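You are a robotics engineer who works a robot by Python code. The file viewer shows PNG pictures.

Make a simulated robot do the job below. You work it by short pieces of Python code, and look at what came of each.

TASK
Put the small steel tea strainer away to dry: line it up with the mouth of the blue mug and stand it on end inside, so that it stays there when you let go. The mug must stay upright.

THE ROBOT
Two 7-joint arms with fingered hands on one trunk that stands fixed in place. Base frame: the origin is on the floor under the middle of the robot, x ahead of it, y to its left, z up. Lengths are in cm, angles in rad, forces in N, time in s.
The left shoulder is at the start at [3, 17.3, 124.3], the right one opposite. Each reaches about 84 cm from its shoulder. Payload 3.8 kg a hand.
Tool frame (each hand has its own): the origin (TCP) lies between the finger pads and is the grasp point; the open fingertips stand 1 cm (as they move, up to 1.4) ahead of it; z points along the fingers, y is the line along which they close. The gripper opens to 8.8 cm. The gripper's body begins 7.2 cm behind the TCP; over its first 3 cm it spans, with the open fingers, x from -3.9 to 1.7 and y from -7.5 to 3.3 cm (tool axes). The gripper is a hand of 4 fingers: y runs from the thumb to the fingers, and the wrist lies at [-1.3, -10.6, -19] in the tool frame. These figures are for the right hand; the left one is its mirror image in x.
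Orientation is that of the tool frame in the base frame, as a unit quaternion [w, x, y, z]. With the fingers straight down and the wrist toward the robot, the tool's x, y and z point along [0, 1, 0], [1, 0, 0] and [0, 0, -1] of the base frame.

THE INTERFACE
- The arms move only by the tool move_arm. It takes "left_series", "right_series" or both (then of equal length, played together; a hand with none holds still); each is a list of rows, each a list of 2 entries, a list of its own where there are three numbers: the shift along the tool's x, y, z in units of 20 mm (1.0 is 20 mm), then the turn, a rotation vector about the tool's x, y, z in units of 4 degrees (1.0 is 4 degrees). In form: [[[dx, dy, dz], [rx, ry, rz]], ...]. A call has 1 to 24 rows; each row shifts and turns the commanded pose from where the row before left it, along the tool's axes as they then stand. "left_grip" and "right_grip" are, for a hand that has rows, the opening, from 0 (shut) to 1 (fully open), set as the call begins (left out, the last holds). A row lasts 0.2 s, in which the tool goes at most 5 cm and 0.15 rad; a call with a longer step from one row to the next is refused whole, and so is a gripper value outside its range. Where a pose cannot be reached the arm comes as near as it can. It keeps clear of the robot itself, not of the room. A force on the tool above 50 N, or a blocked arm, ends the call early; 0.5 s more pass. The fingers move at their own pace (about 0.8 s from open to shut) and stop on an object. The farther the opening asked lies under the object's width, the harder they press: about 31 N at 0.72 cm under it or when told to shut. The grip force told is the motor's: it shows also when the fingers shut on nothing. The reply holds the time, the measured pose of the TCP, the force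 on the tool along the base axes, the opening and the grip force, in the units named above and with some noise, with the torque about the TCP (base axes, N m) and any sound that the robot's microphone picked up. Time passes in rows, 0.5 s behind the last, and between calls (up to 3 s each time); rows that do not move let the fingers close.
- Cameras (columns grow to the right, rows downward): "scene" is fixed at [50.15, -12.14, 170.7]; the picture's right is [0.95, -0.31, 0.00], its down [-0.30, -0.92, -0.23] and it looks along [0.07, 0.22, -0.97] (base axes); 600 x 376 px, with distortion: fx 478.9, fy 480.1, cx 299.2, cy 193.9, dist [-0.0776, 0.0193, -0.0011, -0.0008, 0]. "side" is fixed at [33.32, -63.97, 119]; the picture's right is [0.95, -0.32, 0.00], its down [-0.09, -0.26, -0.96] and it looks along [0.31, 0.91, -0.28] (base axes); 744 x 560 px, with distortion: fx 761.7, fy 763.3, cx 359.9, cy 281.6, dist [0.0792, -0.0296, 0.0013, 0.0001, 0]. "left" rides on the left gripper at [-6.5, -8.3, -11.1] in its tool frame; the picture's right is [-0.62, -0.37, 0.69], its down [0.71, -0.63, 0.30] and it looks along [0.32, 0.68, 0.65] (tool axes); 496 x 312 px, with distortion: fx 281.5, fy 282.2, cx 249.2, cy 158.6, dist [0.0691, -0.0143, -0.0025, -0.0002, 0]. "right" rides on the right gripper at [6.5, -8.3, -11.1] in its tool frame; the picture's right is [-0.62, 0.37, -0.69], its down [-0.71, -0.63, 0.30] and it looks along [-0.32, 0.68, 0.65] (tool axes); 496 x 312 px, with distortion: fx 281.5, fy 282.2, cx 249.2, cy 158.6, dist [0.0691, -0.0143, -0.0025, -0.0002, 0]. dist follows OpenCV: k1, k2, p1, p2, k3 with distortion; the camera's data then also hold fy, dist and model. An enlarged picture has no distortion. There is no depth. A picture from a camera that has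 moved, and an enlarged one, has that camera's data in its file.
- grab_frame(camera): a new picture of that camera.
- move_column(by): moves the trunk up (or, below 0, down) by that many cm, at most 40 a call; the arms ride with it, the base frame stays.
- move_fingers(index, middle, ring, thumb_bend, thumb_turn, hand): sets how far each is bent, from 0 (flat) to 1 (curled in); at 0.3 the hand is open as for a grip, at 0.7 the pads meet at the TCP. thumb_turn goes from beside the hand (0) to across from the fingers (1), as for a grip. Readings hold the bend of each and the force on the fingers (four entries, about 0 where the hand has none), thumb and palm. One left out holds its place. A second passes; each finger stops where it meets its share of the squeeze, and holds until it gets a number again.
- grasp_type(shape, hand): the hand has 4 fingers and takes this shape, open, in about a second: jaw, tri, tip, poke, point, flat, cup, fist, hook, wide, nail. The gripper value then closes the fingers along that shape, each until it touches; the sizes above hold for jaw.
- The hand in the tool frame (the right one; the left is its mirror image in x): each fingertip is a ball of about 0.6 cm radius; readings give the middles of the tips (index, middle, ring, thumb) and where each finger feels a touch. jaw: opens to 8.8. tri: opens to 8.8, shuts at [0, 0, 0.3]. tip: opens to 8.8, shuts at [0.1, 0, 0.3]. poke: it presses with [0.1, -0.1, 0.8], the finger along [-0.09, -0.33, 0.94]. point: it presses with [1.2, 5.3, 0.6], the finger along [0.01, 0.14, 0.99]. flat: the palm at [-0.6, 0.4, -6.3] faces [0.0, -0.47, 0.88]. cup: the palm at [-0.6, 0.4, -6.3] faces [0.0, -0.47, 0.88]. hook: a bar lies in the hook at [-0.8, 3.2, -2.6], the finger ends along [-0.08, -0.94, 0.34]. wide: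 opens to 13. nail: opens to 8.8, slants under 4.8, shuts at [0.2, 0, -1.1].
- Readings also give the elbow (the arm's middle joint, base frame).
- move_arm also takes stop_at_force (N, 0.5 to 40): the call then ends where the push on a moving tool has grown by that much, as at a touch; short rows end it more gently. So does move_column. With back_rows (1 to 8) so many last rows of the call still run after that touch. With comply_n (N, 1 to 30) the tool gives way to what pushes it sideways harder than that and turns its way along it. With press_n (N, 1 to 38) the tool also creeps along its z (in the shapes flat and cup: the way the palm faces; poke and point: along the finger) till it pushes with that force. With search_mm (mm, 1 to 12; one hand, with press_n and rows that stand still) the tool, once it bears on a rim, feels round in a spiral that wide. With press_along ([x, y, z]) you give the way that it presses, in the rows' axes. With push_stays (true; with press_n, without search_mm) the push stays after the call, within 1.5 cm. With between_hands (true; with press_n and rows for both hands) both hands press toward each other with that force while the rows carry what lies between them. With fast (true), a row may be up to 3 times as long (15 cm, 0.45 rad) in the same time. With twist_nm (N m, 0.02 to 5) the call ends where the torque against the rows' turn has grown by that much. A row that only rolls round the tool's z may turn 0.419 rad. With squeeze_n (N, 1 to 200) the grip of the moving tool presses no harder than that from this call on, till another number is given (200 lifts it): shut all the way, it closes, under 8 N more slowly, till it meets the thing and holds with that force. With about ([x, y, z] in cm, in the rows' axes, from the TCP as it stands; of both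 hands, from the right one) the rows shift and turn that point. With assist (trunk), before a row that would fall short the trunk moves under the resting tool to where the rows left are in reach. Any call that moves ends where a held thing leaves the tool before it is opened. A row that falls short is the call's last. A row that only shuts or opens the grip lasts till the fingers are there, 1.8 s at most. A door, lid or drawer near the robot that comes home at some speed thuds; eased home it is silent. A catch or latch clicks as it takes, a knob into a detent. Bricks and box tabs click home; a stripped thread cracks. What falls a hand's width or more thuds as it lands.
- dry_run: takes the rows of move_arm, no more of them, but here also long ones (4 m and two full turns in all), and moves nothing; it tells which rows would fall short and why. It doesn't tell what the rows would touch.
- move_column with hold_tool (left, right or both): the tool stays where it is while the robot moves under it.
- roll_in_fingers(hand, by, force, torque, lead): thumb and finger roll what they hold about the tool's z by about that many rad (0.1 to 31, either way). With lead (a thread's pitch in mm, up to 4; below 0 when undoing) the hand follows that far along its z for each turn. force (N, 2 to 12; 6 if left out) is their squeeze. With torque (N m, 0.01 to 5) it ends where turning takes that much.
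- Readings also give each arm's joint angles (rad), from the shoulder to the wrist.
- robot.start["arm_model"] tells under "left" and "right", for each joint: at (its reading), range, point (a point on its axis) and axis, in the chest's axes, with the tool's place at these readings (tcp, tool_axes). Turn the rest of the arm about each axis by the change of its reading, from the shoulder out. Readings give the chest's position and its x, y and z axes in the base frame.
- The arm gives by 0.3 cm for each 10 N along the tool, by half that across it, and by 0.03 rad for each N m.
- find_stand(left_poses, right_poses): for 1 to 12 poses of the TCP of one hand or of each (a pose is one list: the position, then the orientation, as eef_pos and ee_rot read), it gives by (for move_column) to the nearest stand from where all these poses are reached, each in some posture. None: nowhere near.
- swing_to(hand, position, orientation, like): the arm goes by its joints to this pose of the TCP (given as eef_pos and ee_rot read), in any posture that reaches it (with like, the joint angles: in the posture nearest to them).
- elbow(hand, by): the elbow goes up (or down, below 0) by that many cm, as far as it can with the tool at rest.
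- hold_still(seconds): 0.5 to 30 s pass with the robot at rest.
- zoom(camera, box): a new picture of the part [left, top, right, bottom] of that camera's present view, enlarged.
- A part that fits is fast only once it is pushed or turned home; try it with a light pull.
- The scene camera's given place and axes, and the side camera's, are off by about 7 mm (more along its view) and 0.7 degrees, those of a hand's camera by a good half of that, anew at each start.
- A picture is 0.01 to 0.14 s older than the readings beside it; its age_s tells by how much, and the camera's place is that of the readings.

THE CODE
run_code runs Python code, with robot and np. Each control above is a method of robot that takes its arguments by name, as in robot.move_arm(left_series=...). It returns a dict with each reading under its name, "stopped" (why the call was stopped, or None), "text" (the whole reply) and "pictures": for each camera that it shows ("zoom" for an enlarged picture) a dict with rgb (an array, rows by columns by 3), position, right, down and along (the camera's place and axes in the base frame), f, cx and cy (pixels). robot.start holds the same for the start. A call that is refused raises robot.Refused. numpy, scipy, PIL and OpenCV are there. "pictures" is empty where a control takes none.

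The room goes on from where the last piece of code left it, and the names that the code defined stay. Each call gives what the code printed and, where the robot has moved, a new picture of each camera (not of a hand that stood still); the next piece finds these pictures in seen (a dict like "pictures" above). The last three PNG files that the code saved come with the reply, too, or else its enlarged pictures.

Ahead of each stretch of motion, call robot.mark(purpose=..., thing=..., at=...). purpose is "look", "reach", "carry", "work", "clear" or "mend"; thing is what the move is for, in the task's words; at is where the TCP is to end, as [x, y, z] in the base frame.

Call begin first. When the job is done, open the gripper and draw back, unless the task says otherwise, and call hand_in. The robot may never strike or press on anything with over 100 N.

Request:
begin()

```text
The code runs in /workdir/runs/start0.
t: 0.0
left_eef_pos: [46.94, 20.59, 113.08]
left_ee_rot: [0.001, 0.707, 0.707, 0.0]
left_ft_force: [0.3, 0.5, 1.0]
left_torque: [0.02, 0.0, -0.01]
left_finger_gap: 8.78
left_gripper_force: 0.0
left_shape: jaw
left_bend: [0.3, 0.3, 0.3, 0.3, 0.97]
left_finger forces: [0.1, 0.0, 0.0, 0.0, 0.0, 0.1]
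left_fingertips: [[-0.46, 4.93, 0.18], [0.88, 5.01, 0.29], [2.27, 5.06, 0.01], [0.0, -4.99, 0.08]]
left_joint angles: [-0.276, 0.293, -0.365, 2.201, -1.646, 0.15, 1.436]
left_elbow: [15.43, 25.47, 153.29]
right_eef_pos: [46.36, -17.92, 108.88]
right_ee_rot: [0.0, 0.707, 0.707, 0.0]
right_ft_force: [-1.0, 0.6, 0.2]
right_torque: [-0.01, 0.0, -0.02]
right_finger_gap: 8.79
right_gripper_force: 0.0
right_shape: jaw
right_bend: [0.3, 0.3, 0.3, 0.3, 0.97]
right_finger forces: [0.0, 0.1, 0.0, 0.1, 0.1, 0.0]
right_fingertips: [[0.54, 4.93, 0.29], [-0.93, 4.99, 0.27], [-2.34, 4.96, 0.02], [0.02, -5.0, 0.11]]
right_joint angles: [-0.072, 0.387, -0.098, 2.258, -2.203, 0.295, 2.018]
right_elbow: [18.34, -26.37, 151.34]
trunk travel left (down, up): [-25.0, 34.0]
chest position: [-0.1, -0.02, 124.24]
chest axes: [[1.0, -0.0002, -0.0003], [0.0002, 1.0, 0.0], [0.0003, 0.0, 1.0]]
at 0 s; pictures: scene, right, left, side
```

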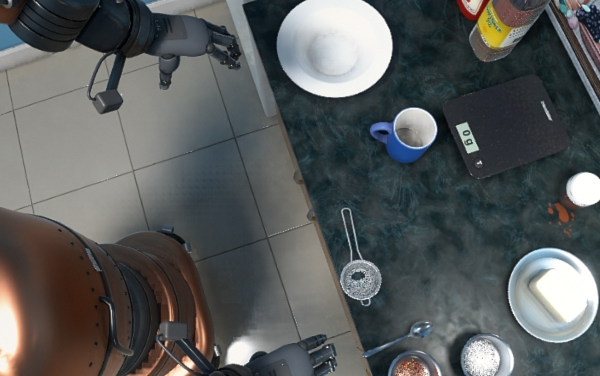

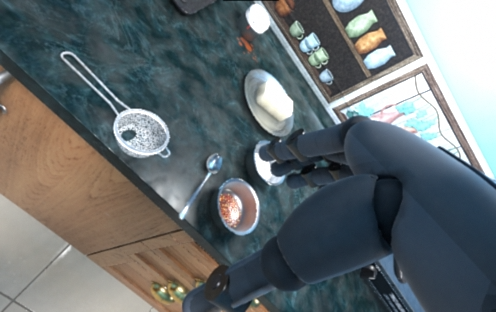

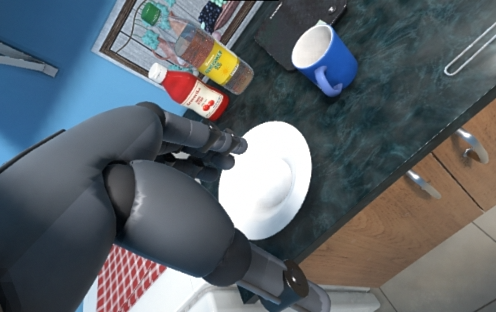

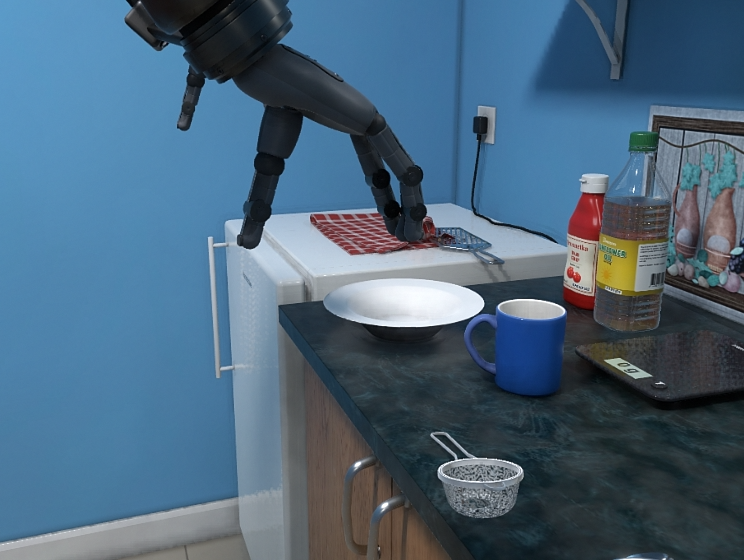

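```python
import numpy as np
from PIL import Image
print(robot.start.keys())
for k,v in robot.start['pictures'].items():
    print(k,{a:(b if a!='rgb' else b.shape) for a,b in v.items()})
print(robot.start['arm_model'])
z1=robot.zoom(camera='scene',box=[310,195,410,315])
z2=robot.zoom(camera='side',box=[415,415,545,530])
z3=robot.zoom(camera='right',box=[50,40,190,170])
for z in (z1,z2,z3):
    print({a:(b if a!='rgb' else b.shape) for a,b in z['pictures']['zoom'].items()})
```

```text
dict_keys(['stopped', 'text', 't', 'left_eef_pos', 'left_ee_rot', 'left_ft_force', 'left_torque', 'left_finger_gap', 'left_gripper_force', 'left_shape', 'left_bend', 'left_finger forces', 'left_fingertips', 'left_joint angles', 'left_elbow', 'right_eef_pos', 'right_ee_rot', 'right_ft_force', 'right_torque', 'right_finger_gap', 'right_gripper_force', 'right_shape', 'right_bend', 'right_finger forces', 'right_fingertips', 'right_joint angles', 'right_elbow', 'trunk travel left (down, up)', 'chest position', 'chest axes', 'pictures', 'arm_model'])
scene {'position': array([ 50.15, -12.14, 170.7 ]), 'right': array([ 0.9503, -0.3113,  0.    ]), 'down': array([-0.3025, -0.9237, -0.2349]), 'along': array([ 0.0731,  0.2232, -0.972 ]), 'f': 478.9, 'cx': 299.2, 'cy': 193.9, 'fy': 480.1, 'dist': array([-0.0776,  0.0193, -0.0011, -0.0008,  0.    ]), 'model': 'radial', 'age_s': 0.035, 'rgb': (376, 600, 3)}
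right {'position': array([ 38.04, -11.4 , 120.13]), 'right': array([ 0.3694, -0.6199,  0.6922]), 'down': array([-0.631 , -0.7142, -0.303 ]), 'along': array([ 0.6822, -0.3249, -0.655 ]), 'f': 281.5, 'cx': 249.2, 'cy': 158.6, 'fy': 282.2, 'dist': array([ 0.0691, -0.0143, -0.0025, -0.0002,  0.    ]), 'model': 'radial', 'age_s': 0.035, 'rgb': (312, 496, 3)}
left {'position': array([ 38.48,  14.21, 124.22]), 'right': array([-0.3683, -0.6203, -0.6926]), 'down': array([-0.6309,  0.7139, -0.3039]), 'along': array([ 0.6828,  0.325 , -0.6542]), 'f': 281.5, 'cx': 249.2, 'cy': 158.6, 'fy': 282.2, 'dist': array([ 0.0691, -0.0143, -0.0025, -0.0002,  0.    ]), 'model': 'radial', 'age_s': 0.029, 'rgb': (312, 496, 3)}
side {'position': array([ 33.32, -63.97, 119.  ]), 'right': array([ 0.9469, -0.3216,  0.    ]), 'down': array([-0.0895, -0.2636, -0.9605]), 'along': array([ 0.3089,  0.9095, -0.2784]), 'f': 761.7, 'cx': 359.9, 'cy': 281.6, 'fy': 763.3, 'dist': array([ 0.0792, -0.0296,  0.0013,  0.0001,  0.    ]), 'model': 'radial', 'age_s': 0.026, 'rgb': (560, 744, 3)}
{'left': {'at': [-0.27541, 0.29252, -0.3646, 2.20016, -1.64532, 0.15045, 1.43623], 'range': [[-2.25147, 2.25147], [-1.46608, 2.05949], [-2.56563, 2.56563], [0.03491, 2.56563], [-2.86234, 2.86234], [-2.00713, 2.00713], [-3.00197, 3.00197]], 'point': [[2.97, 11.92, -14.83], [2.97, 17.34, 0.03], [5.65, 19.81, 8.99], [15.31, 25.56, 28.88], [23.92, 24.87, 23.53], [36.29, 21.86, 7.8], [40.51, 21.86, 2.21]], 'axis': [[-0.0002, 0.3429, 0.9394], [0.2721, 0.9039, -0.3299], [-0.2772, -0.2546, -0.9265], [-0.0743, 0.967, -0.2436], [-0.6113, 0.1488, 0.7773], [0.7913, 0.1341, 0.5966], [-0.602, 0.0003, 0.7985]], 'slides': [False, False, False, False, False, False, False], 'tcp': [46.89, 20.6, -11.17], 'tool_axes': [[0.0002, 1.0, -0.0002], [1.0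, -0.0002, 0.0003], [0.0003, -0.0002, -1.0]]}, 'right': {'at': [-0.07208, 0.38816, -0.09756, 2.25933, -2.20295, 0.29548, 2.01708], 'range': [[-2.25147, 2.25147], [-1.46608, 2.05949], [-2.56563, 2.56563], [0.03491, 2.56563], [-2.86234, 2.86234], [-2.00713, 2.00713], [-3.00197, 3.00197]], 'point': [[2.97, -11.92, -14.83], [2.97, -17.35, 0.03], [6.62, -20.17, 8.53], [18.42, -26.4, 27.07], [26.07, -24.47, 20.66], [35.69, -19.15, 3.67], [39.9, -19.15, -1.92]], 'axis': [[0.0002, 0.3429, -0.9394], [-0.0721, 0.9369, 0.342], [0.3772, -0.2918, 0.879], [0.0182, 0.9512, 0.308], [0.4754, 0.2627, -0.8396], [-0.7204, -0.4316, -0.5429], [0.6019, 0.0, -0.7986]], 'slides': [False, False, False, False, False, False, False], 'tcp': [46.28, -17.89, -15.31], 'tool_axes': [[0.0, 1.0, 0.0], [1.0, 0.0, 0.0001], [0.0001, 0.0, -1.0]]}}
{'position': array([ 50.15, -12.14, 170.7 ]), 'right': array([ 0.9503, -0.3113,  0.    ]), 'down': array([-0.3025, -0.9237, -0.2349]), 'along': array([ 0.0731,  0.2232, -0.972 ]), 'f': 1490.8, 'cx': 108.8, 'cy': -3.5, 'age_s': 0.035, 'rgb': (377, 600, 3)}
{'position': array([ 33.32, -63.97, 119.  ]), 'right': array([ 0.9469, -0.3216,  0.    ]), 'down': array([-0.0895, -0.2636, -0.9605]), 'along': array([ 0.3089,  0.9095, -0.2784]), 'f': 3789.6, 'cx': -220.8, 'cy': -657.0, 'age_s': 0.026, 'rgb': (564, 744, 3)}
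{'position': array([ 38.04, -11.4 , 120.13]), 'right': array([ 0.3694, -0.6199,  0.6922]), 'down': array([-0.631 , -0.7142, -0.303 ]), 'along': array([ 0.6822, -0.3249, -0.655 ]), 'f': 687.5, 'cx': 555.3, 'cy': 283.7, 'age_s': 0.035, 'rgb': (312, 496, 3)}
at 0 s; pictures: 002_zoom.png, 003_zoom.png, 004_zoom.png
```

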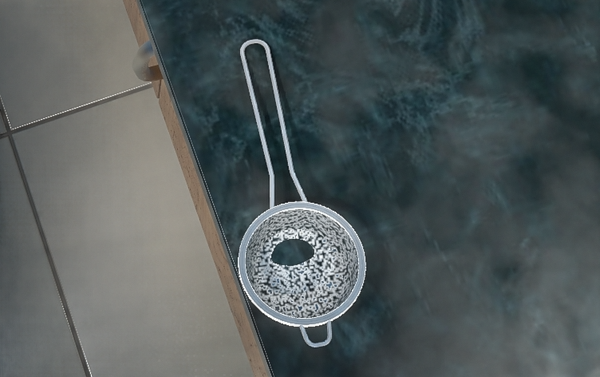

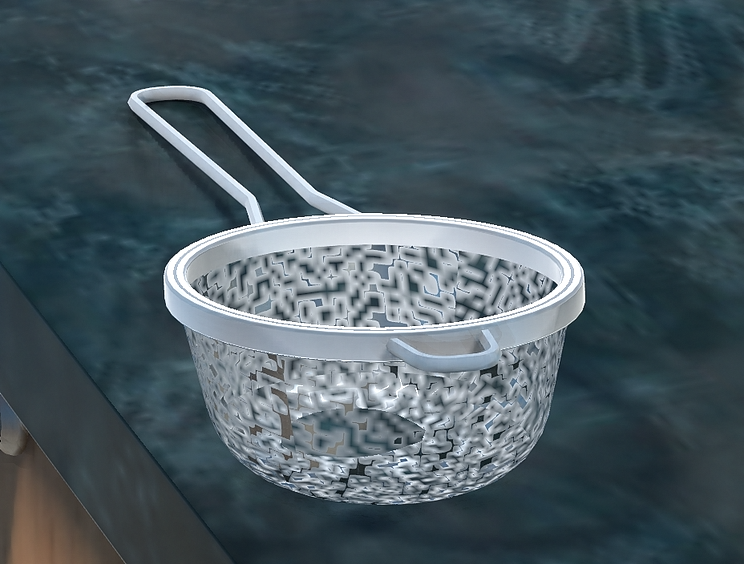

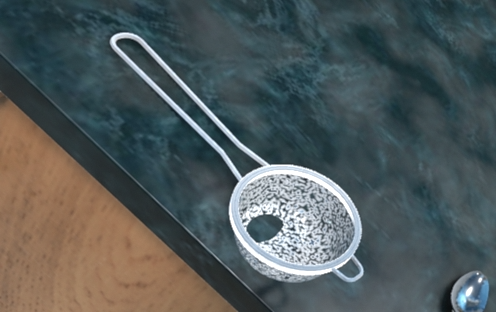

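```python
m1=robot.zoom(camera='scene',box=[360,95,450,175])
m2=robot.zoom(camera='side',box=[455,285,585,405])
m3=robot.zoom(camera='left',box=[280,10,380,110])
for z in (m1,m2,m3):
    print({a:(b if a!='rgb' else b.shape) for a,b in z['pictures']['zoom'].items()})
```

```text
{'position': array([ 50.15, -12.14, 170.7 ]), 'right': array([ 0.9503, -0.3113,  0.    ]), 'down': array([-0.3025, -0.9237, -0.2349]), 'along': array([ 0.0731,  0.2232, -0.972 ]), 'f': 2232.3, 'cx': -197.5, 'cy': 464.3, 'age_s': 0.035, 'rgb': (377, 600, 3)}
{'position': array([ 33.32, -63.97, 119.  ]), 'right': array([ 0.9469, -0.3216,  0.    ]), 'down': array([-0.0895, -0.2636, -0.9605]), 'along': array([ 0.3089,  0.9095, -0.2784]), 'f': 3602.3, 'cx': -381.0, 'cy': -15.6, 'age_s': 0.026, 'rgb': (564, 744, 3)}
{'position': array([ 38.48,  14.21, 124.22]), 'right': array([-0.3683, -0.6203, -0.6926]), 'down': array([-0.6309,  0.7139, -0.3039]), 'along': array([ 0.6828,  0.325 , -0.6542]), 'f': 899.1, 'cx': -5.8, 'cy': 463.2, 'age_s': 0.029, 'rgb': (312, 496, 3)}
at 0 s; pictures: 005_zoom.png, 006_zoom.png, 007_zoom.png
```

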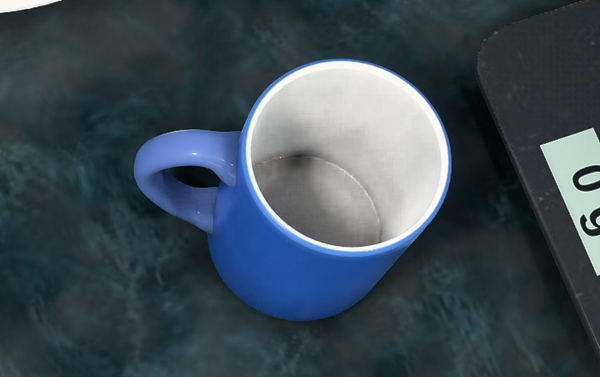

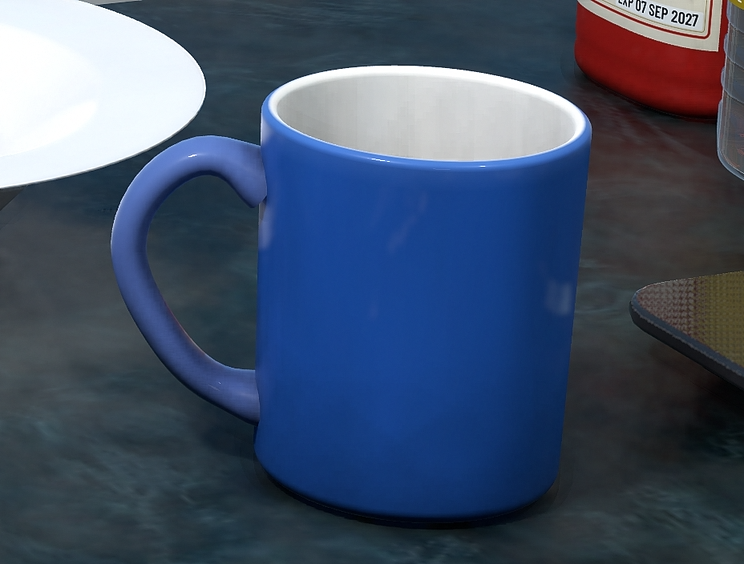

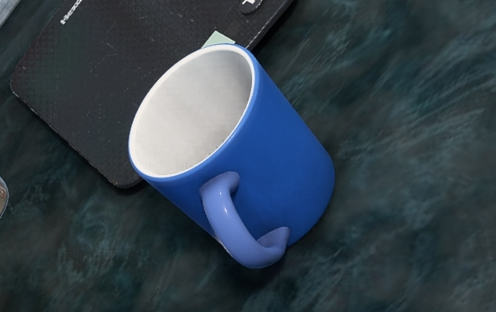

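```python
import cv2
from scipy.optimize import least_squares
from scipy.spatial.transform import Rotation as Rot
def ray(p,u,v):
    if 'dist' in p and p.get('dist') is not None:
        K=np.array([[p['f'],0,p['cx']],[0,p['fy'],p['cy']],[0,0,1.]])
        x,y=cv2.undistortPoints(np.array([[[u,v]]],float),K,np.array(p['dist'],float))[0,0]
    else:
        x=(u-p['cx'])/p['f']; y=(v-p['cy'])/p['f']
    d=x*np.array(p['right'])+y*np.array(p['down'])+np.array(p['along'])
    return np.array(p['position'],float),d/np.linalg.norm(d)
def proj(p,X):
    X=np.atleast_2d(X)-np.array(p['position'])
    c=np.stack([X@p['right'],X@p['down'],X@p['along']],1)
    if 'dist' in p and p.get('dist') is not None:
        K=np.array([[p['f'],0,p['cx']],[0,p['fy'],p['cy']],[0,0,1.]])
        return cv2.projectPoints(c,np.zeros(3),np.zeros(3),K,np.array(p['dist'],float))[0][:,0]
    return np.stack([p['cx']+p['f']*c[:,0]/c[:,2],p['cy']+p['f']*c[:,1]/c[:,2]],1)
def tri(obs):
    A=np.zeros((3,3));b=np.zeros(3);rs=[]
    for p,u,v in obs:
        o,d=ray(p,u,v);M=np.eye(3)-np.outer(d,d);A+=M;b+=M@o;rs.append((o,d))
    X=np.linalg.solve(A,b)
    return X,[round(float(np.linalg.norm(np.cross(X-o,d))),2) for o,d in rs]
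def onz(p,u,v,z):
    o,d=ray(p,u,v);return o+d*(z-o[2])/d[2]
Z=lambda r:r['pictures']['zoom']
S1,S2,S3=Z(z1),Z(z2),Z(z3);M1,M2,M3=Z(m1),Z(m2),Z(m3)
P0=robot.start['pictures']
np.set_printoptions(precision=2,suppress=True)
print('handle tip',tri([(S1,254,41),(S2,168,91),(S3,118,37)]))
print('handle tip 2',tri([(S1,254,41),(S2,168,91)]),tri([(S1,254,41),(S3,118,37)]),tri([(S2,168,91),(S3,118,37)]))
print('hook tip',tri([(S1,319,345),(S2,455,362),(S3,356,277)]))
print('bowl centre',tri([(S1,302,264),(S2,374,272),(S3,296,219)]))
print('kink L',tri([(S1,272,175),(S2,252,203),(S3,222,152)]))
print('kink R',tri([(S1,292,172),(S2,312,197),(S3,241,147)]))
print('mug rim c',tri([(M1,345,157),(M2,427,114),(M3,193,111)]))
print('mug rim c',tri([(M1,345,157),(M2,427,114)]))
def circ_fit(obs,x0):
    def res(x):
        r=[]
        for p,pts in obs:
            for u,v in pts:
                q=onz(p,u,v,x[2]); r.append(np.hypot(q[0]-x[0],q[1]-x[1])-x[3])
        return r
    s=least_squares(res,x0);return s.x,np.round(s.fun,2)
for p,pts in ((M1,[(239,157),(452,162),(344,59),(348,257)]),(M2,[(261,108),(592,127),(400,65),(450,168)]),(M3,[(128,150),(228,44),(255,70),(160,180)])):
    for z in (98,99,100,101):
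        q=np.array([onz(p,u,v,z) for u,v in pts]);
        f=least_squares(lambda x:np.hypot(q[:,0]-x[0],q[:,1]-x[1])-x[2],[q[:,0].mean(),q[:,1].mean(),3]).x
        print(z,f)
```

```text
handle tip (array([64.53,  2.22, 81.34]), [0.73, 0.08, 0.78])
handle tip 2 (array([64.65,  2.94, 81.05]), [0.17, 0.17]) (array([64.74,  2.32, 80.8 ]), [0.74, 0.74]) (array([64.03,  1.17, 82.03]), [0.02, 0.02])
hook tip (array([ 61.23, -16.03,  86.15]), [0.89, 0.1, 0.87])
bowl centre (array([ 62.04, -11.52,  85.02]), [0.83, 0.06, 0.84])
kink L (array([62.45, -6.13, 83.55]), [0.83, 0.07, 0.86])
kink R (array([63.58, -6.42, 83.63]), [0.92, 0.09, 0.95])
mug rim c (array([79.49, 10.34, 91.1 ]), [0.77, 0.31, 0.57])
mug rim c (array([79.93, 11.13, 90.61]), [0.34, 0.34])
98 [76.91  9.11  3.67]
99 [76.54  8.82  3.62]
100 [76.17  8.53  3.57]
101 [75.8   8.24  3.52]
98 [68.04 -8.42  3.04]
99 [ 66.39 -11.06   2.89]
100 [ 64.73 -13.71   2.75]
101 [ 63.08 -16.35   2.6 ]
98 [71.01 10.85  3.15]
99 [69.77 10.98  3.03]
100 [68.52 11.11  2.91]
101 [67.28 11.24  2.79]
at 0 s; pictures: none, as the robot has not moved
```

```python
a=robot.zoom(camera='scene',box=[320,252,404,312]); A1=Z(a)
b=robot.zoom(camera='scene',box=[365,100,455,160]); B1=Z(b)
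c=robot.zoom(camera='right',box=[102,100,182,165]); A3=Z(c)
for z in (A1,B1,A3): print(z['f'],z['cx'],z['cy'],z['rgb'].shape)
def up(p,name,s=2):
    im=Image.fromarray(p['rgb']);im.resize((im.width*s,im.height*s),Image.BICUBIC).save(name)
up(A1,'a1.png');up(B1,'b1.png');up(A3,'a3.png')
```

```text
2960.7 -91.5 -359.2 (377, 600, 3)
2964.9 -392.3 586.0 (377, 600, 3)
1362.3 759.3 280.2 (312, 496, 3)
at 0 s; pictures: a1.png, b1.png, a3.png
```

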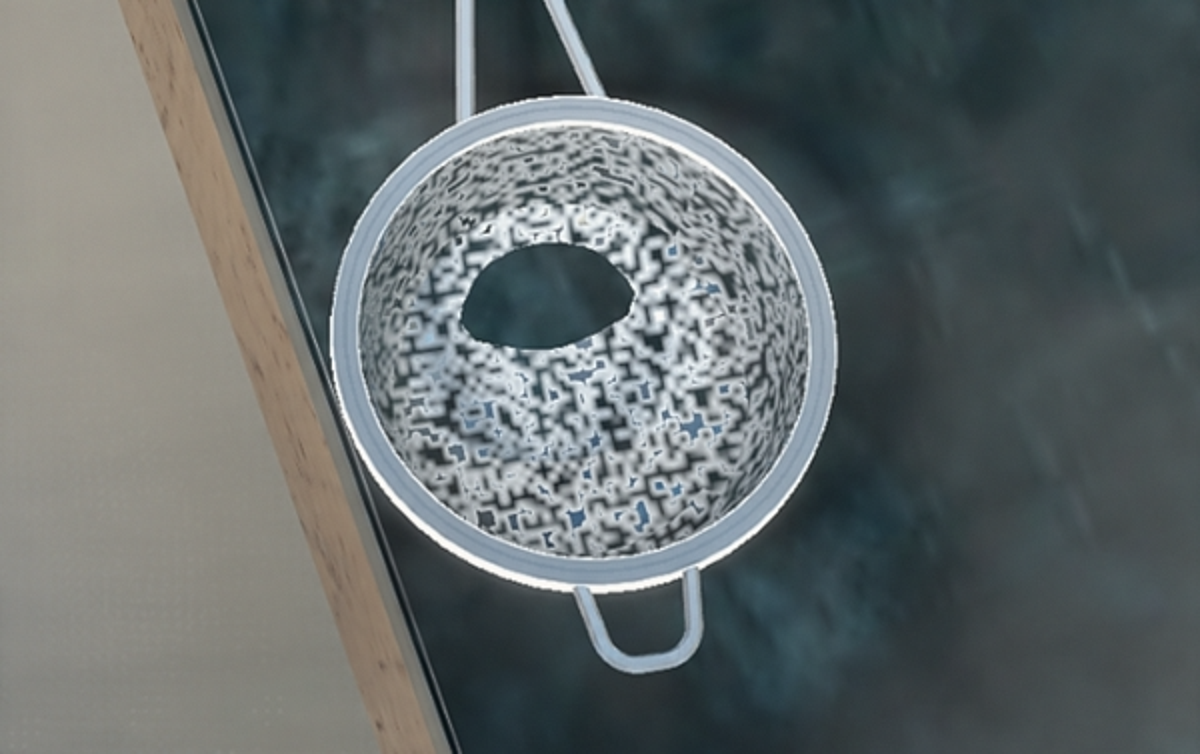

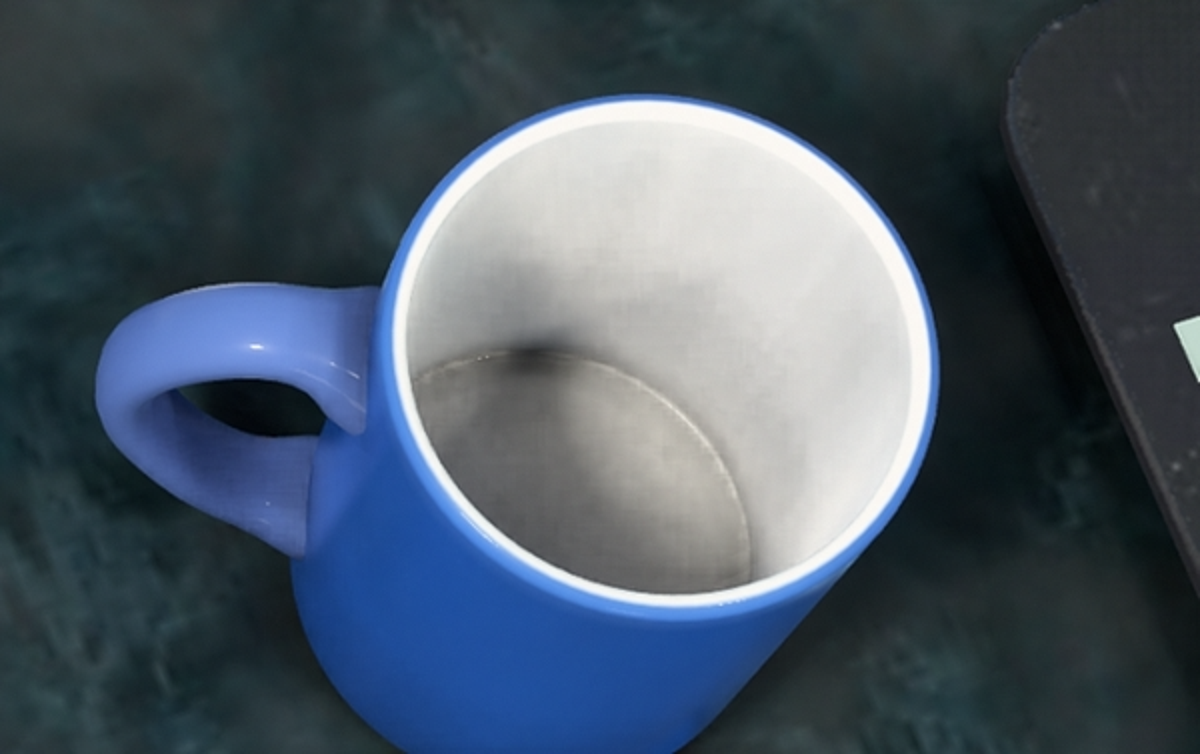

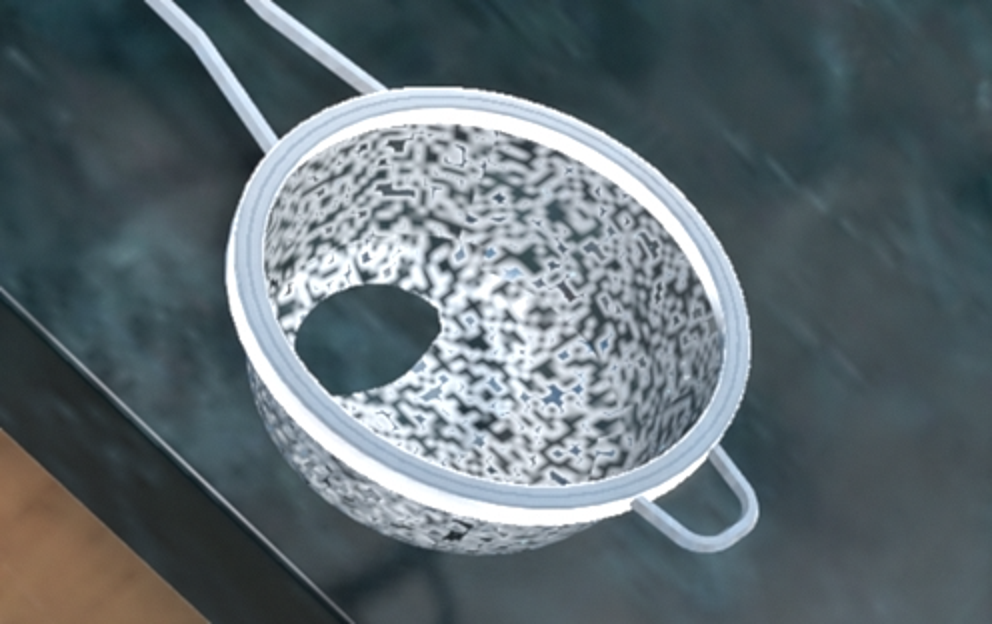

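```python
H1=Z(robot.zoom(camera='scene',box=[305,200,395,262]))
H3=Z(robot.zoom(camera='right',box=[52,44,140,120]))
H4=Z(robot.zoom(camera='left',box=[416,20,496,85]))
up(H1,'h1.png');up(H3,'h3.png');up(H4,'h4.png')
```

```text
at 0 s; pictures: h1.png, h3.png, h4.png
```

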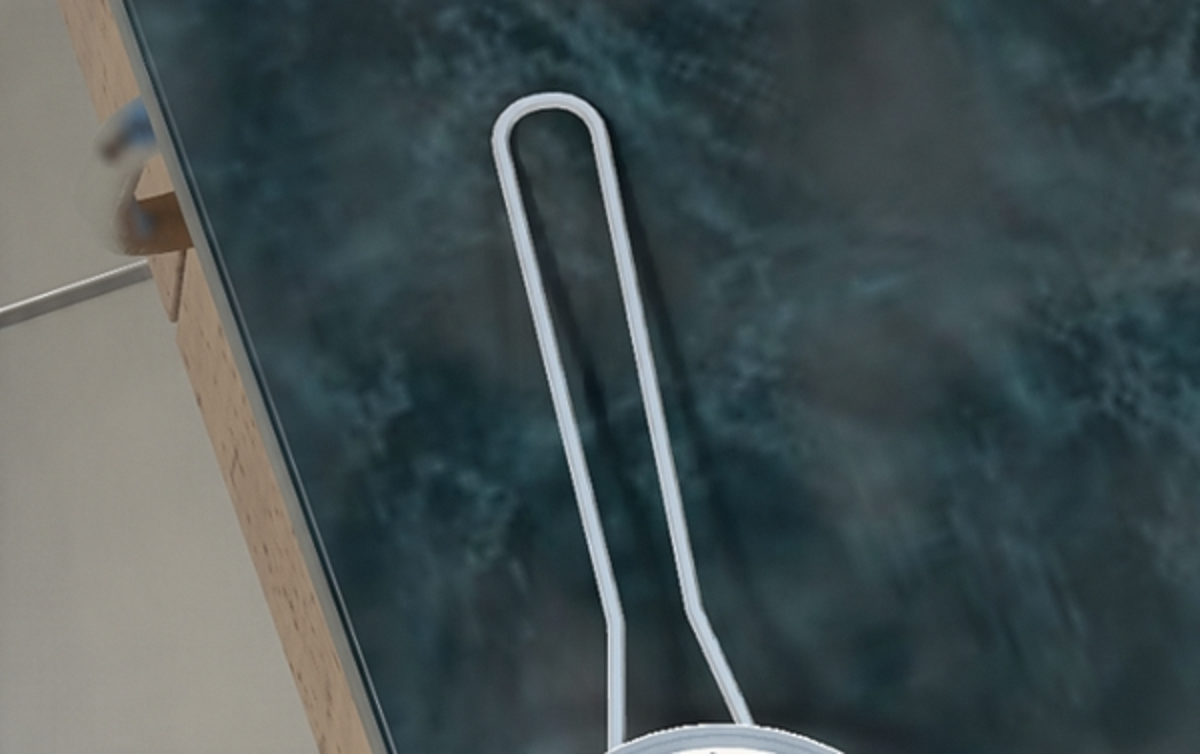

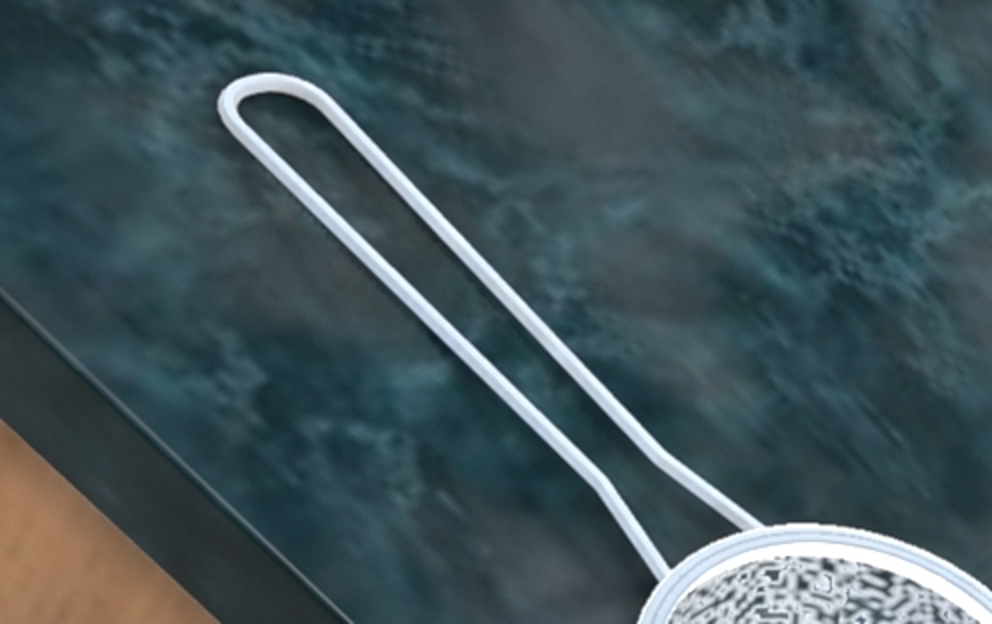

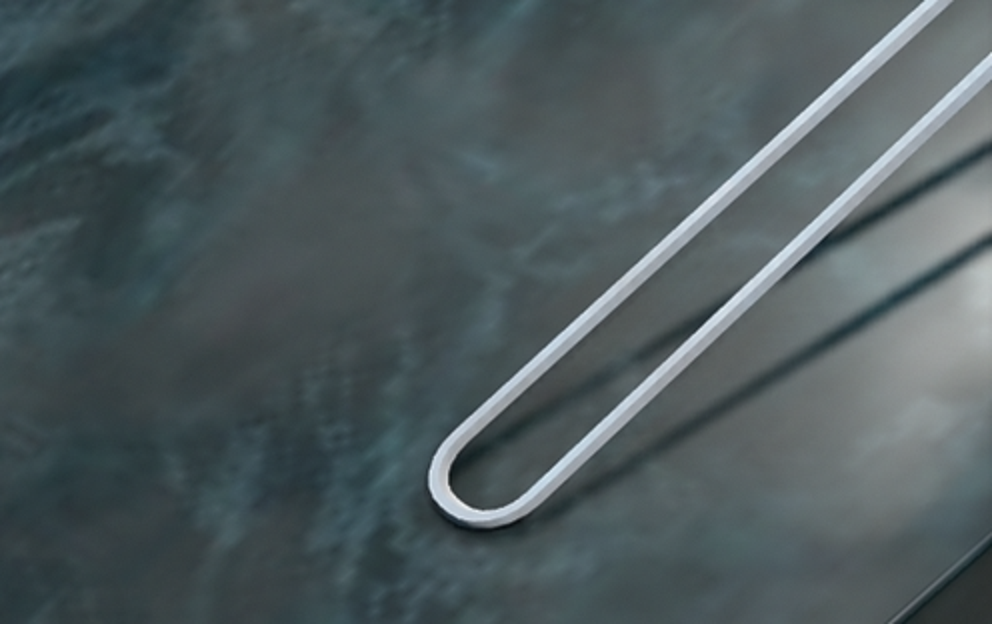

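```python
K1=Z(robot.zoom(camera='scene',box=[435,110,525,185]))
K2=Z(robot.zoom(camera='side',box=[565,325,695,415]))
K4=Z(robot.zoom(camera='left',box=[245,0,355,75]))
up(K1,'k1.png');up(K2,'k2.png',1);up(K4,'k4.png')
```

```text
at 0 s; pictures: k1.png, k2.png, k4.png
```

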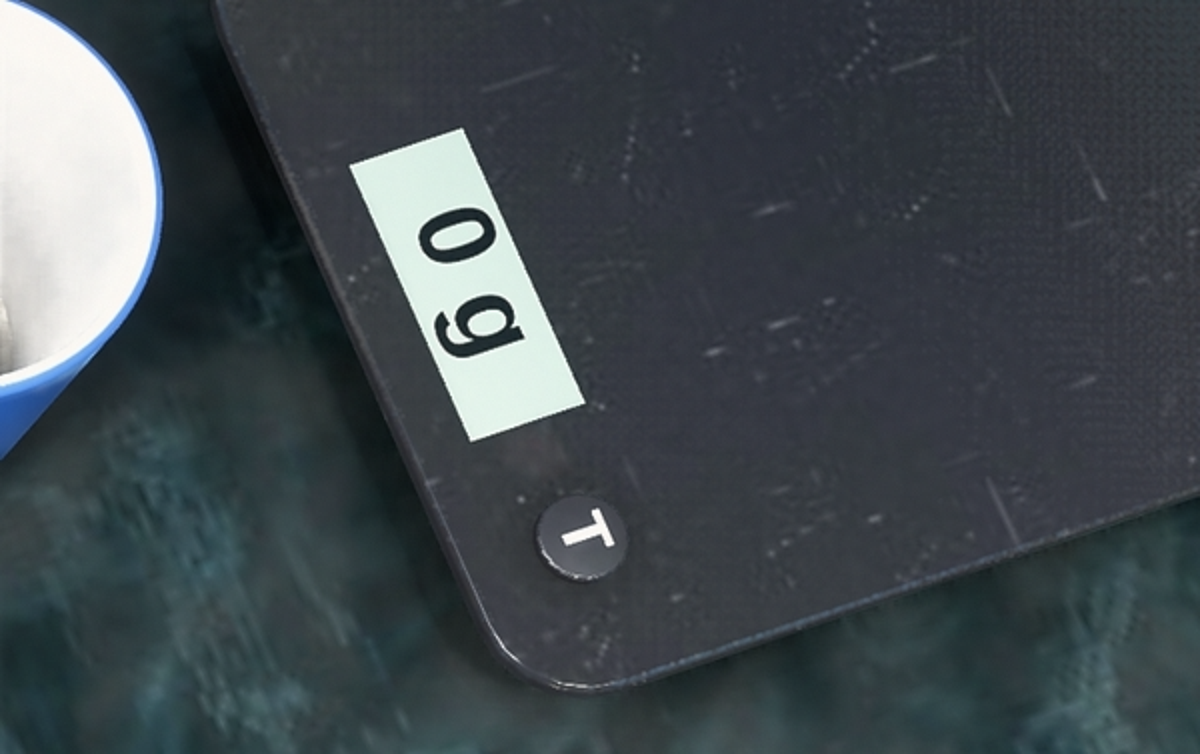

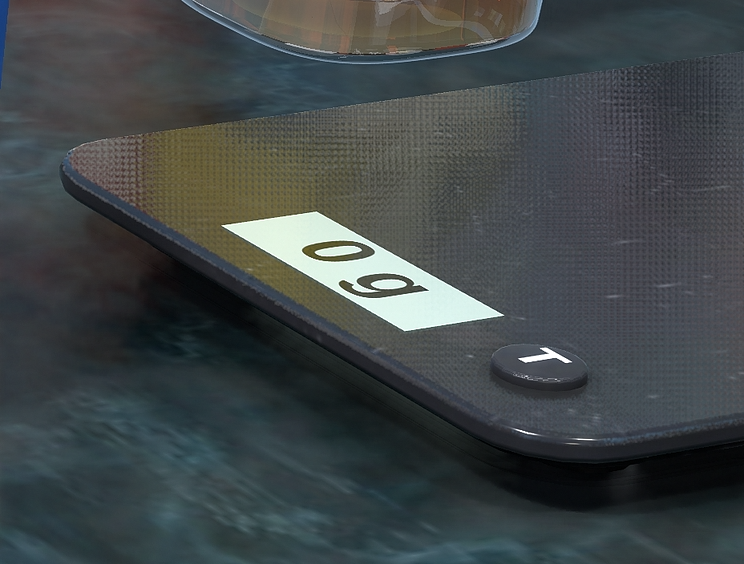

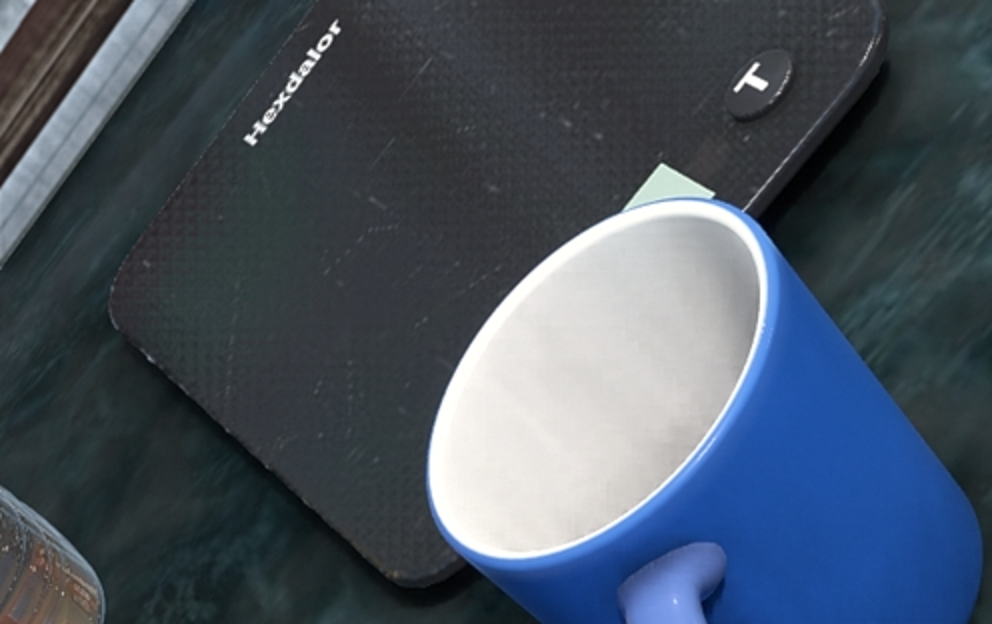

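```python
F1=Z(robot.zoom(camera='scene',box=[145,10,255,95]))
F2=Z(robot.zoom(camera='side',box=[220,130,440,270]))
G1=Z(robot.zoom(camera='scene',box=[270,320,360,376]))
from PIL import ImageDraw
def T_of(r,h):
    q=r[h+'_ee_rot'];return np.array(r[h+'_eef_pos'],float),Rot.from_quat([q[1],q[2],q[3],q[0]]).as_matrix()
def draw(p,pts,name,s=2,r=3,col='red'):
    im=Image.fromarray(p['rgb']);im=im.resize((im.width*s,im.height*s),Image.BICUBIC);d=ImageDraw.Draw(im)
    for u,v in (proj(p,np.array(pts))+0.5)*s-0.5:
        d.ellipse([u-r,v-r,u+r,v+r],outline=col)
    im.save(name)
pl,Rl=T_of(robot.start,'left');pr,Rr=T_of(robot.start,'right')
tl=pl+np.array(robot.start['left_fingertips'])@Rl.T; tr=pr+np.array(robot.start['right_fingertips'])@Rr.T
print(tl,tr)
draw(F1,tl,'f1.png');draw(F2,tl,'f2.png');draw(G1,tr,'g1.png')
```

```text
[[ 51.87  20.13 112.91]
 [ 51.95  21.47 112.8 ]
 [ 52.    22.86 113.07]
 [ 41.95  20.59 112.99]] [[ 51.29 -17.38 108.59]
 [ 51.35 -18.85 108.61]
 [ 51.32 -20.26 108.86]
 [ 41.36 -17.9  108.77]]
at 0 s; pictures: f1.png, f2.png, g1.png
```

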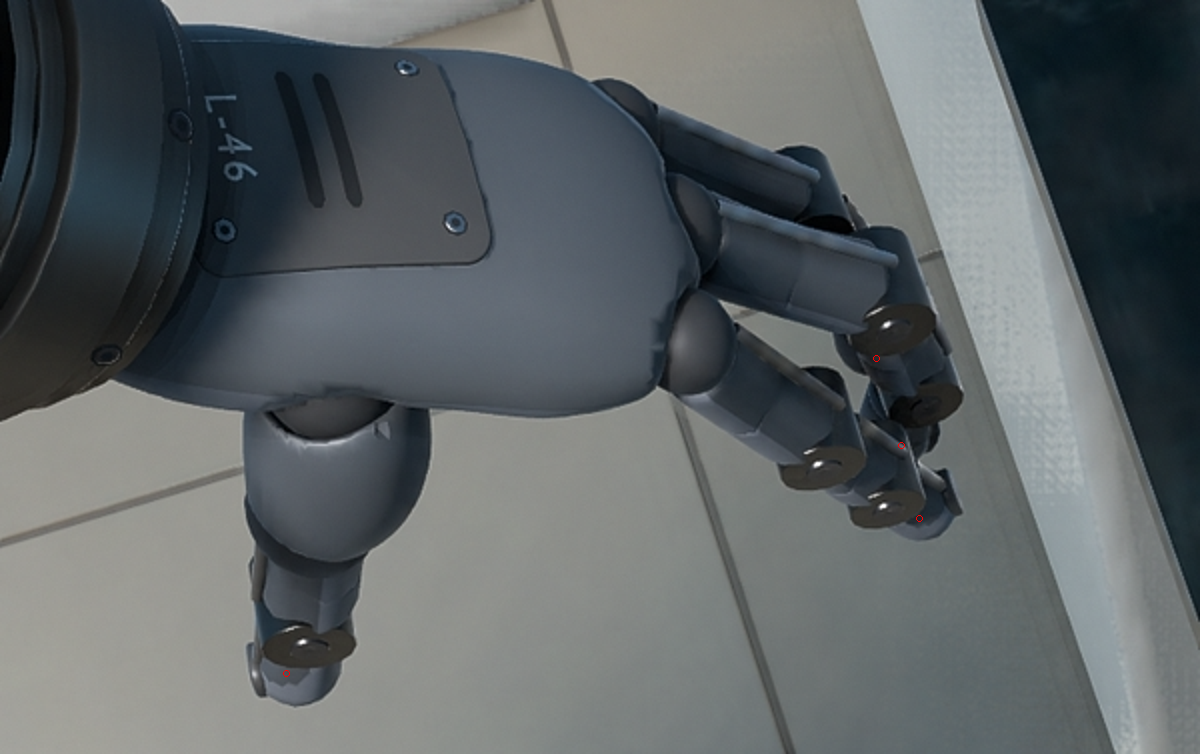

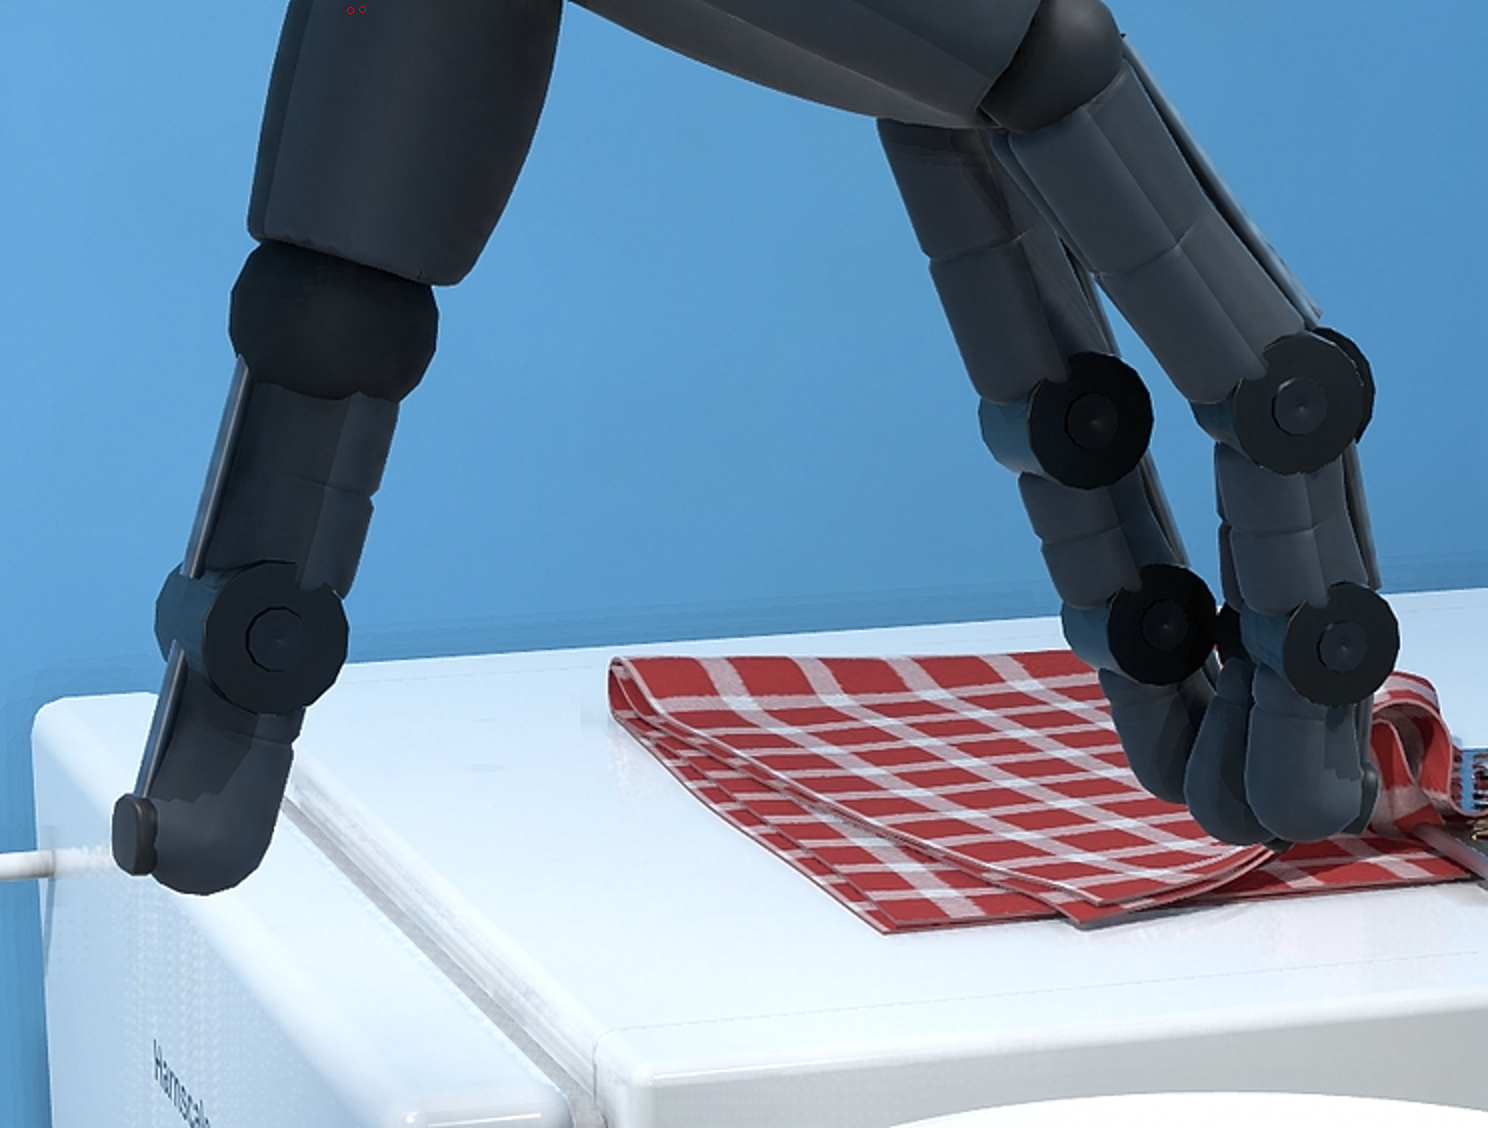

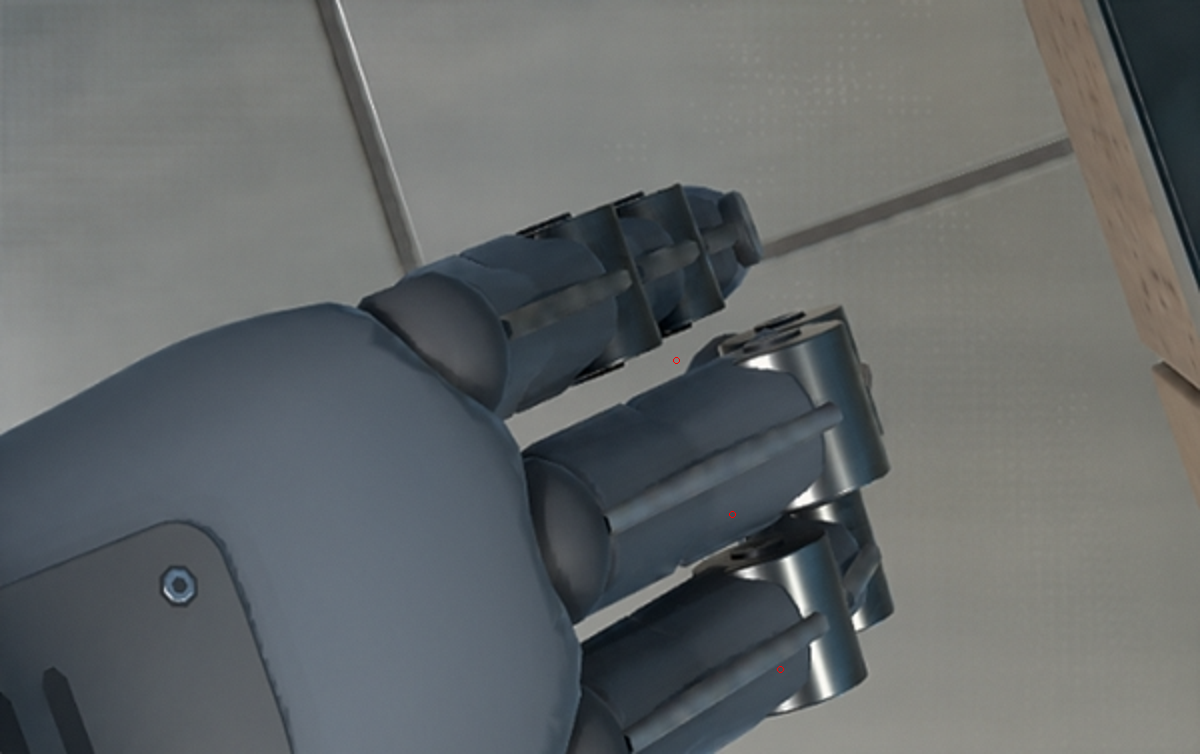

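```python
def h(u,v,s=2): return ((u+0.5)/s-0.5,(v+0.5)/s-0.5)
camname={}
def tag(n,*ps):
    for p in ps: p['cam']=n
tag('scene',S1,M1,A1,B1,H1,K1,F1,G1,P0['scene']);tag('side',S2,M2,K2,F2,P0['side']);tag('right',S3,A3,H3,P0['right']);tag('left',M3,H4,K4,P0['left'])
cams=['scene','side','right','left']
def corr(p,x):
    # x: dpos in camera axes (cm), rot vec in camera axes (rad)
    C=np.stack([p['right'],p['down'],p['along']],1)
    U,_,Vt=np.linalg.svd(C);C=U@Vt
    C2=C@Rot.from_rotvec(x[3:]).as_matrix()
    q=dict(p);q['position']=np.array(p['position'])+C@x[:3];q['right'],q['down'],q['along']=C2.T
    return q
pts={
 'tip':[(H1,*h(550,100)),(S2,168,92),(H3,*h(243,87)),(H4,*h(452,509))],
 'kinkL':[(H1,*h(614,620)),(S2,252,203),(H3,*h(600,482))],
 'kinkR':[(H1,*h(692,607)),(S2,312,197),(H3,*h(661,457))],
 'hook':[(A1,*h(655,662)),(S2,451,364),(A3,*h(732,536))],
 'hookL':[(A1,*h(581,590)),(S2,394,345),(A3,*h(640,503))],
 'hookR':[(A1,*h(691,572)),(S2,487,335),(A3,*h(716,452))],
 'd1':[(K1,*h(349,165)),(K2,221,225)],
 'd2':[(K1,*h(463,128)),(K2,316,211)],
 'd3':[(K1,*h(586,403)),(K2,504,316),(K4,*h(662,163))],
 'd4':[(K1,*h(471,442)),(K2,405,331),(K4,*h(716,194))],
 'T':[(K1,*h(603,527)),(K2,556,355),(K4,*h(744,76))],
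}
known=[(F1,*h(920,505),tl[0]),(F1,*h(298,665),tl[3]),(G1,*h(700,245),tr[0]),(F2,*h(208,832),tr[3]),(F2,*h(1302,785),tr[2])]
# circles: mug inner rim, bowl outer rim top
mug_in=[(B1,[h(*a) for a in [(407,330),(640,121),(912,380),(680,594),(470,190),(830,195),(470,500),(850,525)]]),
        (M2,[(277,108),(577,127),(400,73),(450,159),(330,143),(520,155),(330,80),(520,88)]),
        (K4,[h(*a) for a in [(440,470),(690,213),(759,290),(520,551),(550,280),(650,485),(730,390)]])]
names=list(pts)
def unpack(x):
    cx={c:x[6*i:6*i+6] for i,c in enumerate(cams)}
    X={n:x[24+3*i:27+3*i] for i,n in enumerate(names)}
    return cx,X,x[24+3*len(names):]
def miss(p,u,v,X,cx):
    q=corr(p,cx[p['cam']]);o,d=ray(q,u,v);e=(X-o)-d*((X-o)@d);return np.array([e@q['right'],e@q['down']])
def res(x):
    cx,X,m=unpack(x);r=[]
    for c in cams:
        s=1 if c in('scene','side') else 0.55
        r+=list(cx[c]/(s*np.array([.45,.45,.9,.008,.008,.008])))
    for n in names:
        for p,u,v in pts[n]: r+=list(miss(p,u,v,X[n],cx)/0.06)
    for p,u,v,Xk in known: r+=list(miss(p,u,v,Xk,cx)/0.15)
    for p,uv in mug_in:
        q=corr(p,cx[p['cam']])
        for u,v in uv:
            w=onz(q,u,v,m[2]); r.append((np.hypot(w[0]-m[0],w[1]-m[1])-m[3])/0.1)
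    return np.array(r)
x0=np.concatenate([np.zeros(24)]+[tri(pts[n])[0] for n in names]+[[79.5,10.5,91,3.6]])
s=least_squares(res,x0);CX,X,mug=unpack(s.x)
print('cost',s.cost,len(s.fun))
for c in cams: print(c,CX[c][:3],np.degrees(CX[c][3:]))
for n in names: print(n,X[n],[np.round(np.linalg.norm(miss(p,u,v,X[n],CX)),2) for p,u,v in pts[n]])
print([miss(p,u,v,Xk,CX) for p,u,v,Xk in known])
print('mug',mug, s.fun[-23:])
cov=np.linalg.inv(s.jac.T@s.jac);sd=np.sqrt(np.diag(cov));print(sd[24:27],sd[-4:])
```

```text
cost 19.82313603091693 121
scene [ 0.22  0.06 -1.23] [-0.53 -0.25  0.63]
side [-0.19  0.06 -0.67] [ 0.5  -0.18  0.04]
right [-0.35 -0.25 -0.23] [ 0.14 -0.22  0.14]
left [-0.01 -0.12  0.11] [ 0.18 -0.12 -0.16]
tip [63.85  1.83 82.25] [np.float64(0.07), np.float64(0.04), np.float64(0.07), np.float64(0.02)]
kinkL [61.81 -6.38 84.29] [np.float64(0.04), np.float64(0.02), np.float64(0.04)]
kinkR [62.98 -6.59 84.32] [np.float64(0.04), np.float64(0.02), np.float64(0.05)]
hook [ 60.72 -16.19  86.6 ] [np.float64(0.07), np.float64(0.09), np.float64(0.02)]
hookL [ 60.2  -14.98  86.36] [np.float64(0.03), np.float64(0.03), np.float64(0.0)]
hookR [ 61.75 -15.25  86.38] [np.float64(0.03), np.float64(0.05), np.float64(0.03)]
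d1 [89.6   9.96 84.21] [np.float64(0.01), np.float64(0.01)]
d2 [92.    9.95 84.23] [np.float64(0.02), np.float64(0.02)]
d3 [92.03  3.95 84.17] [np.float64(0.02), np.float64(0.01), np.float64(0.01)]
d4 [89.62  3.95 84.16] [np.float64(0.01), np.float64(0.01), np.float64(0.02)]
T [91.24  1.5  84.44] [np.float64(0.02), np.float64(0.02), np.float64(0.03)]
[array([ 0.02, -0.07]), array([ 0.05, -0.06]), array([-0.04,  0.02]), array([-0.  , -0.05]), array([-0.03,  0.09])]
mug [79.08  9.92 91.83  3.56] [ 0.64  0.16  0.11  0.25  0.63 -0.34  0.07  0.43  0.82  0.69 -0.36 -0.85
  0.29 -0.2  -1.14  0.58  0.7   0.76  0.46  0.4  -1.92 -1.65 -0.54]
[0.16 0.16 0.27] [0.21 0.16 0.25 0.03]
at 0 s; pictures: none, as the robot has not moved
```

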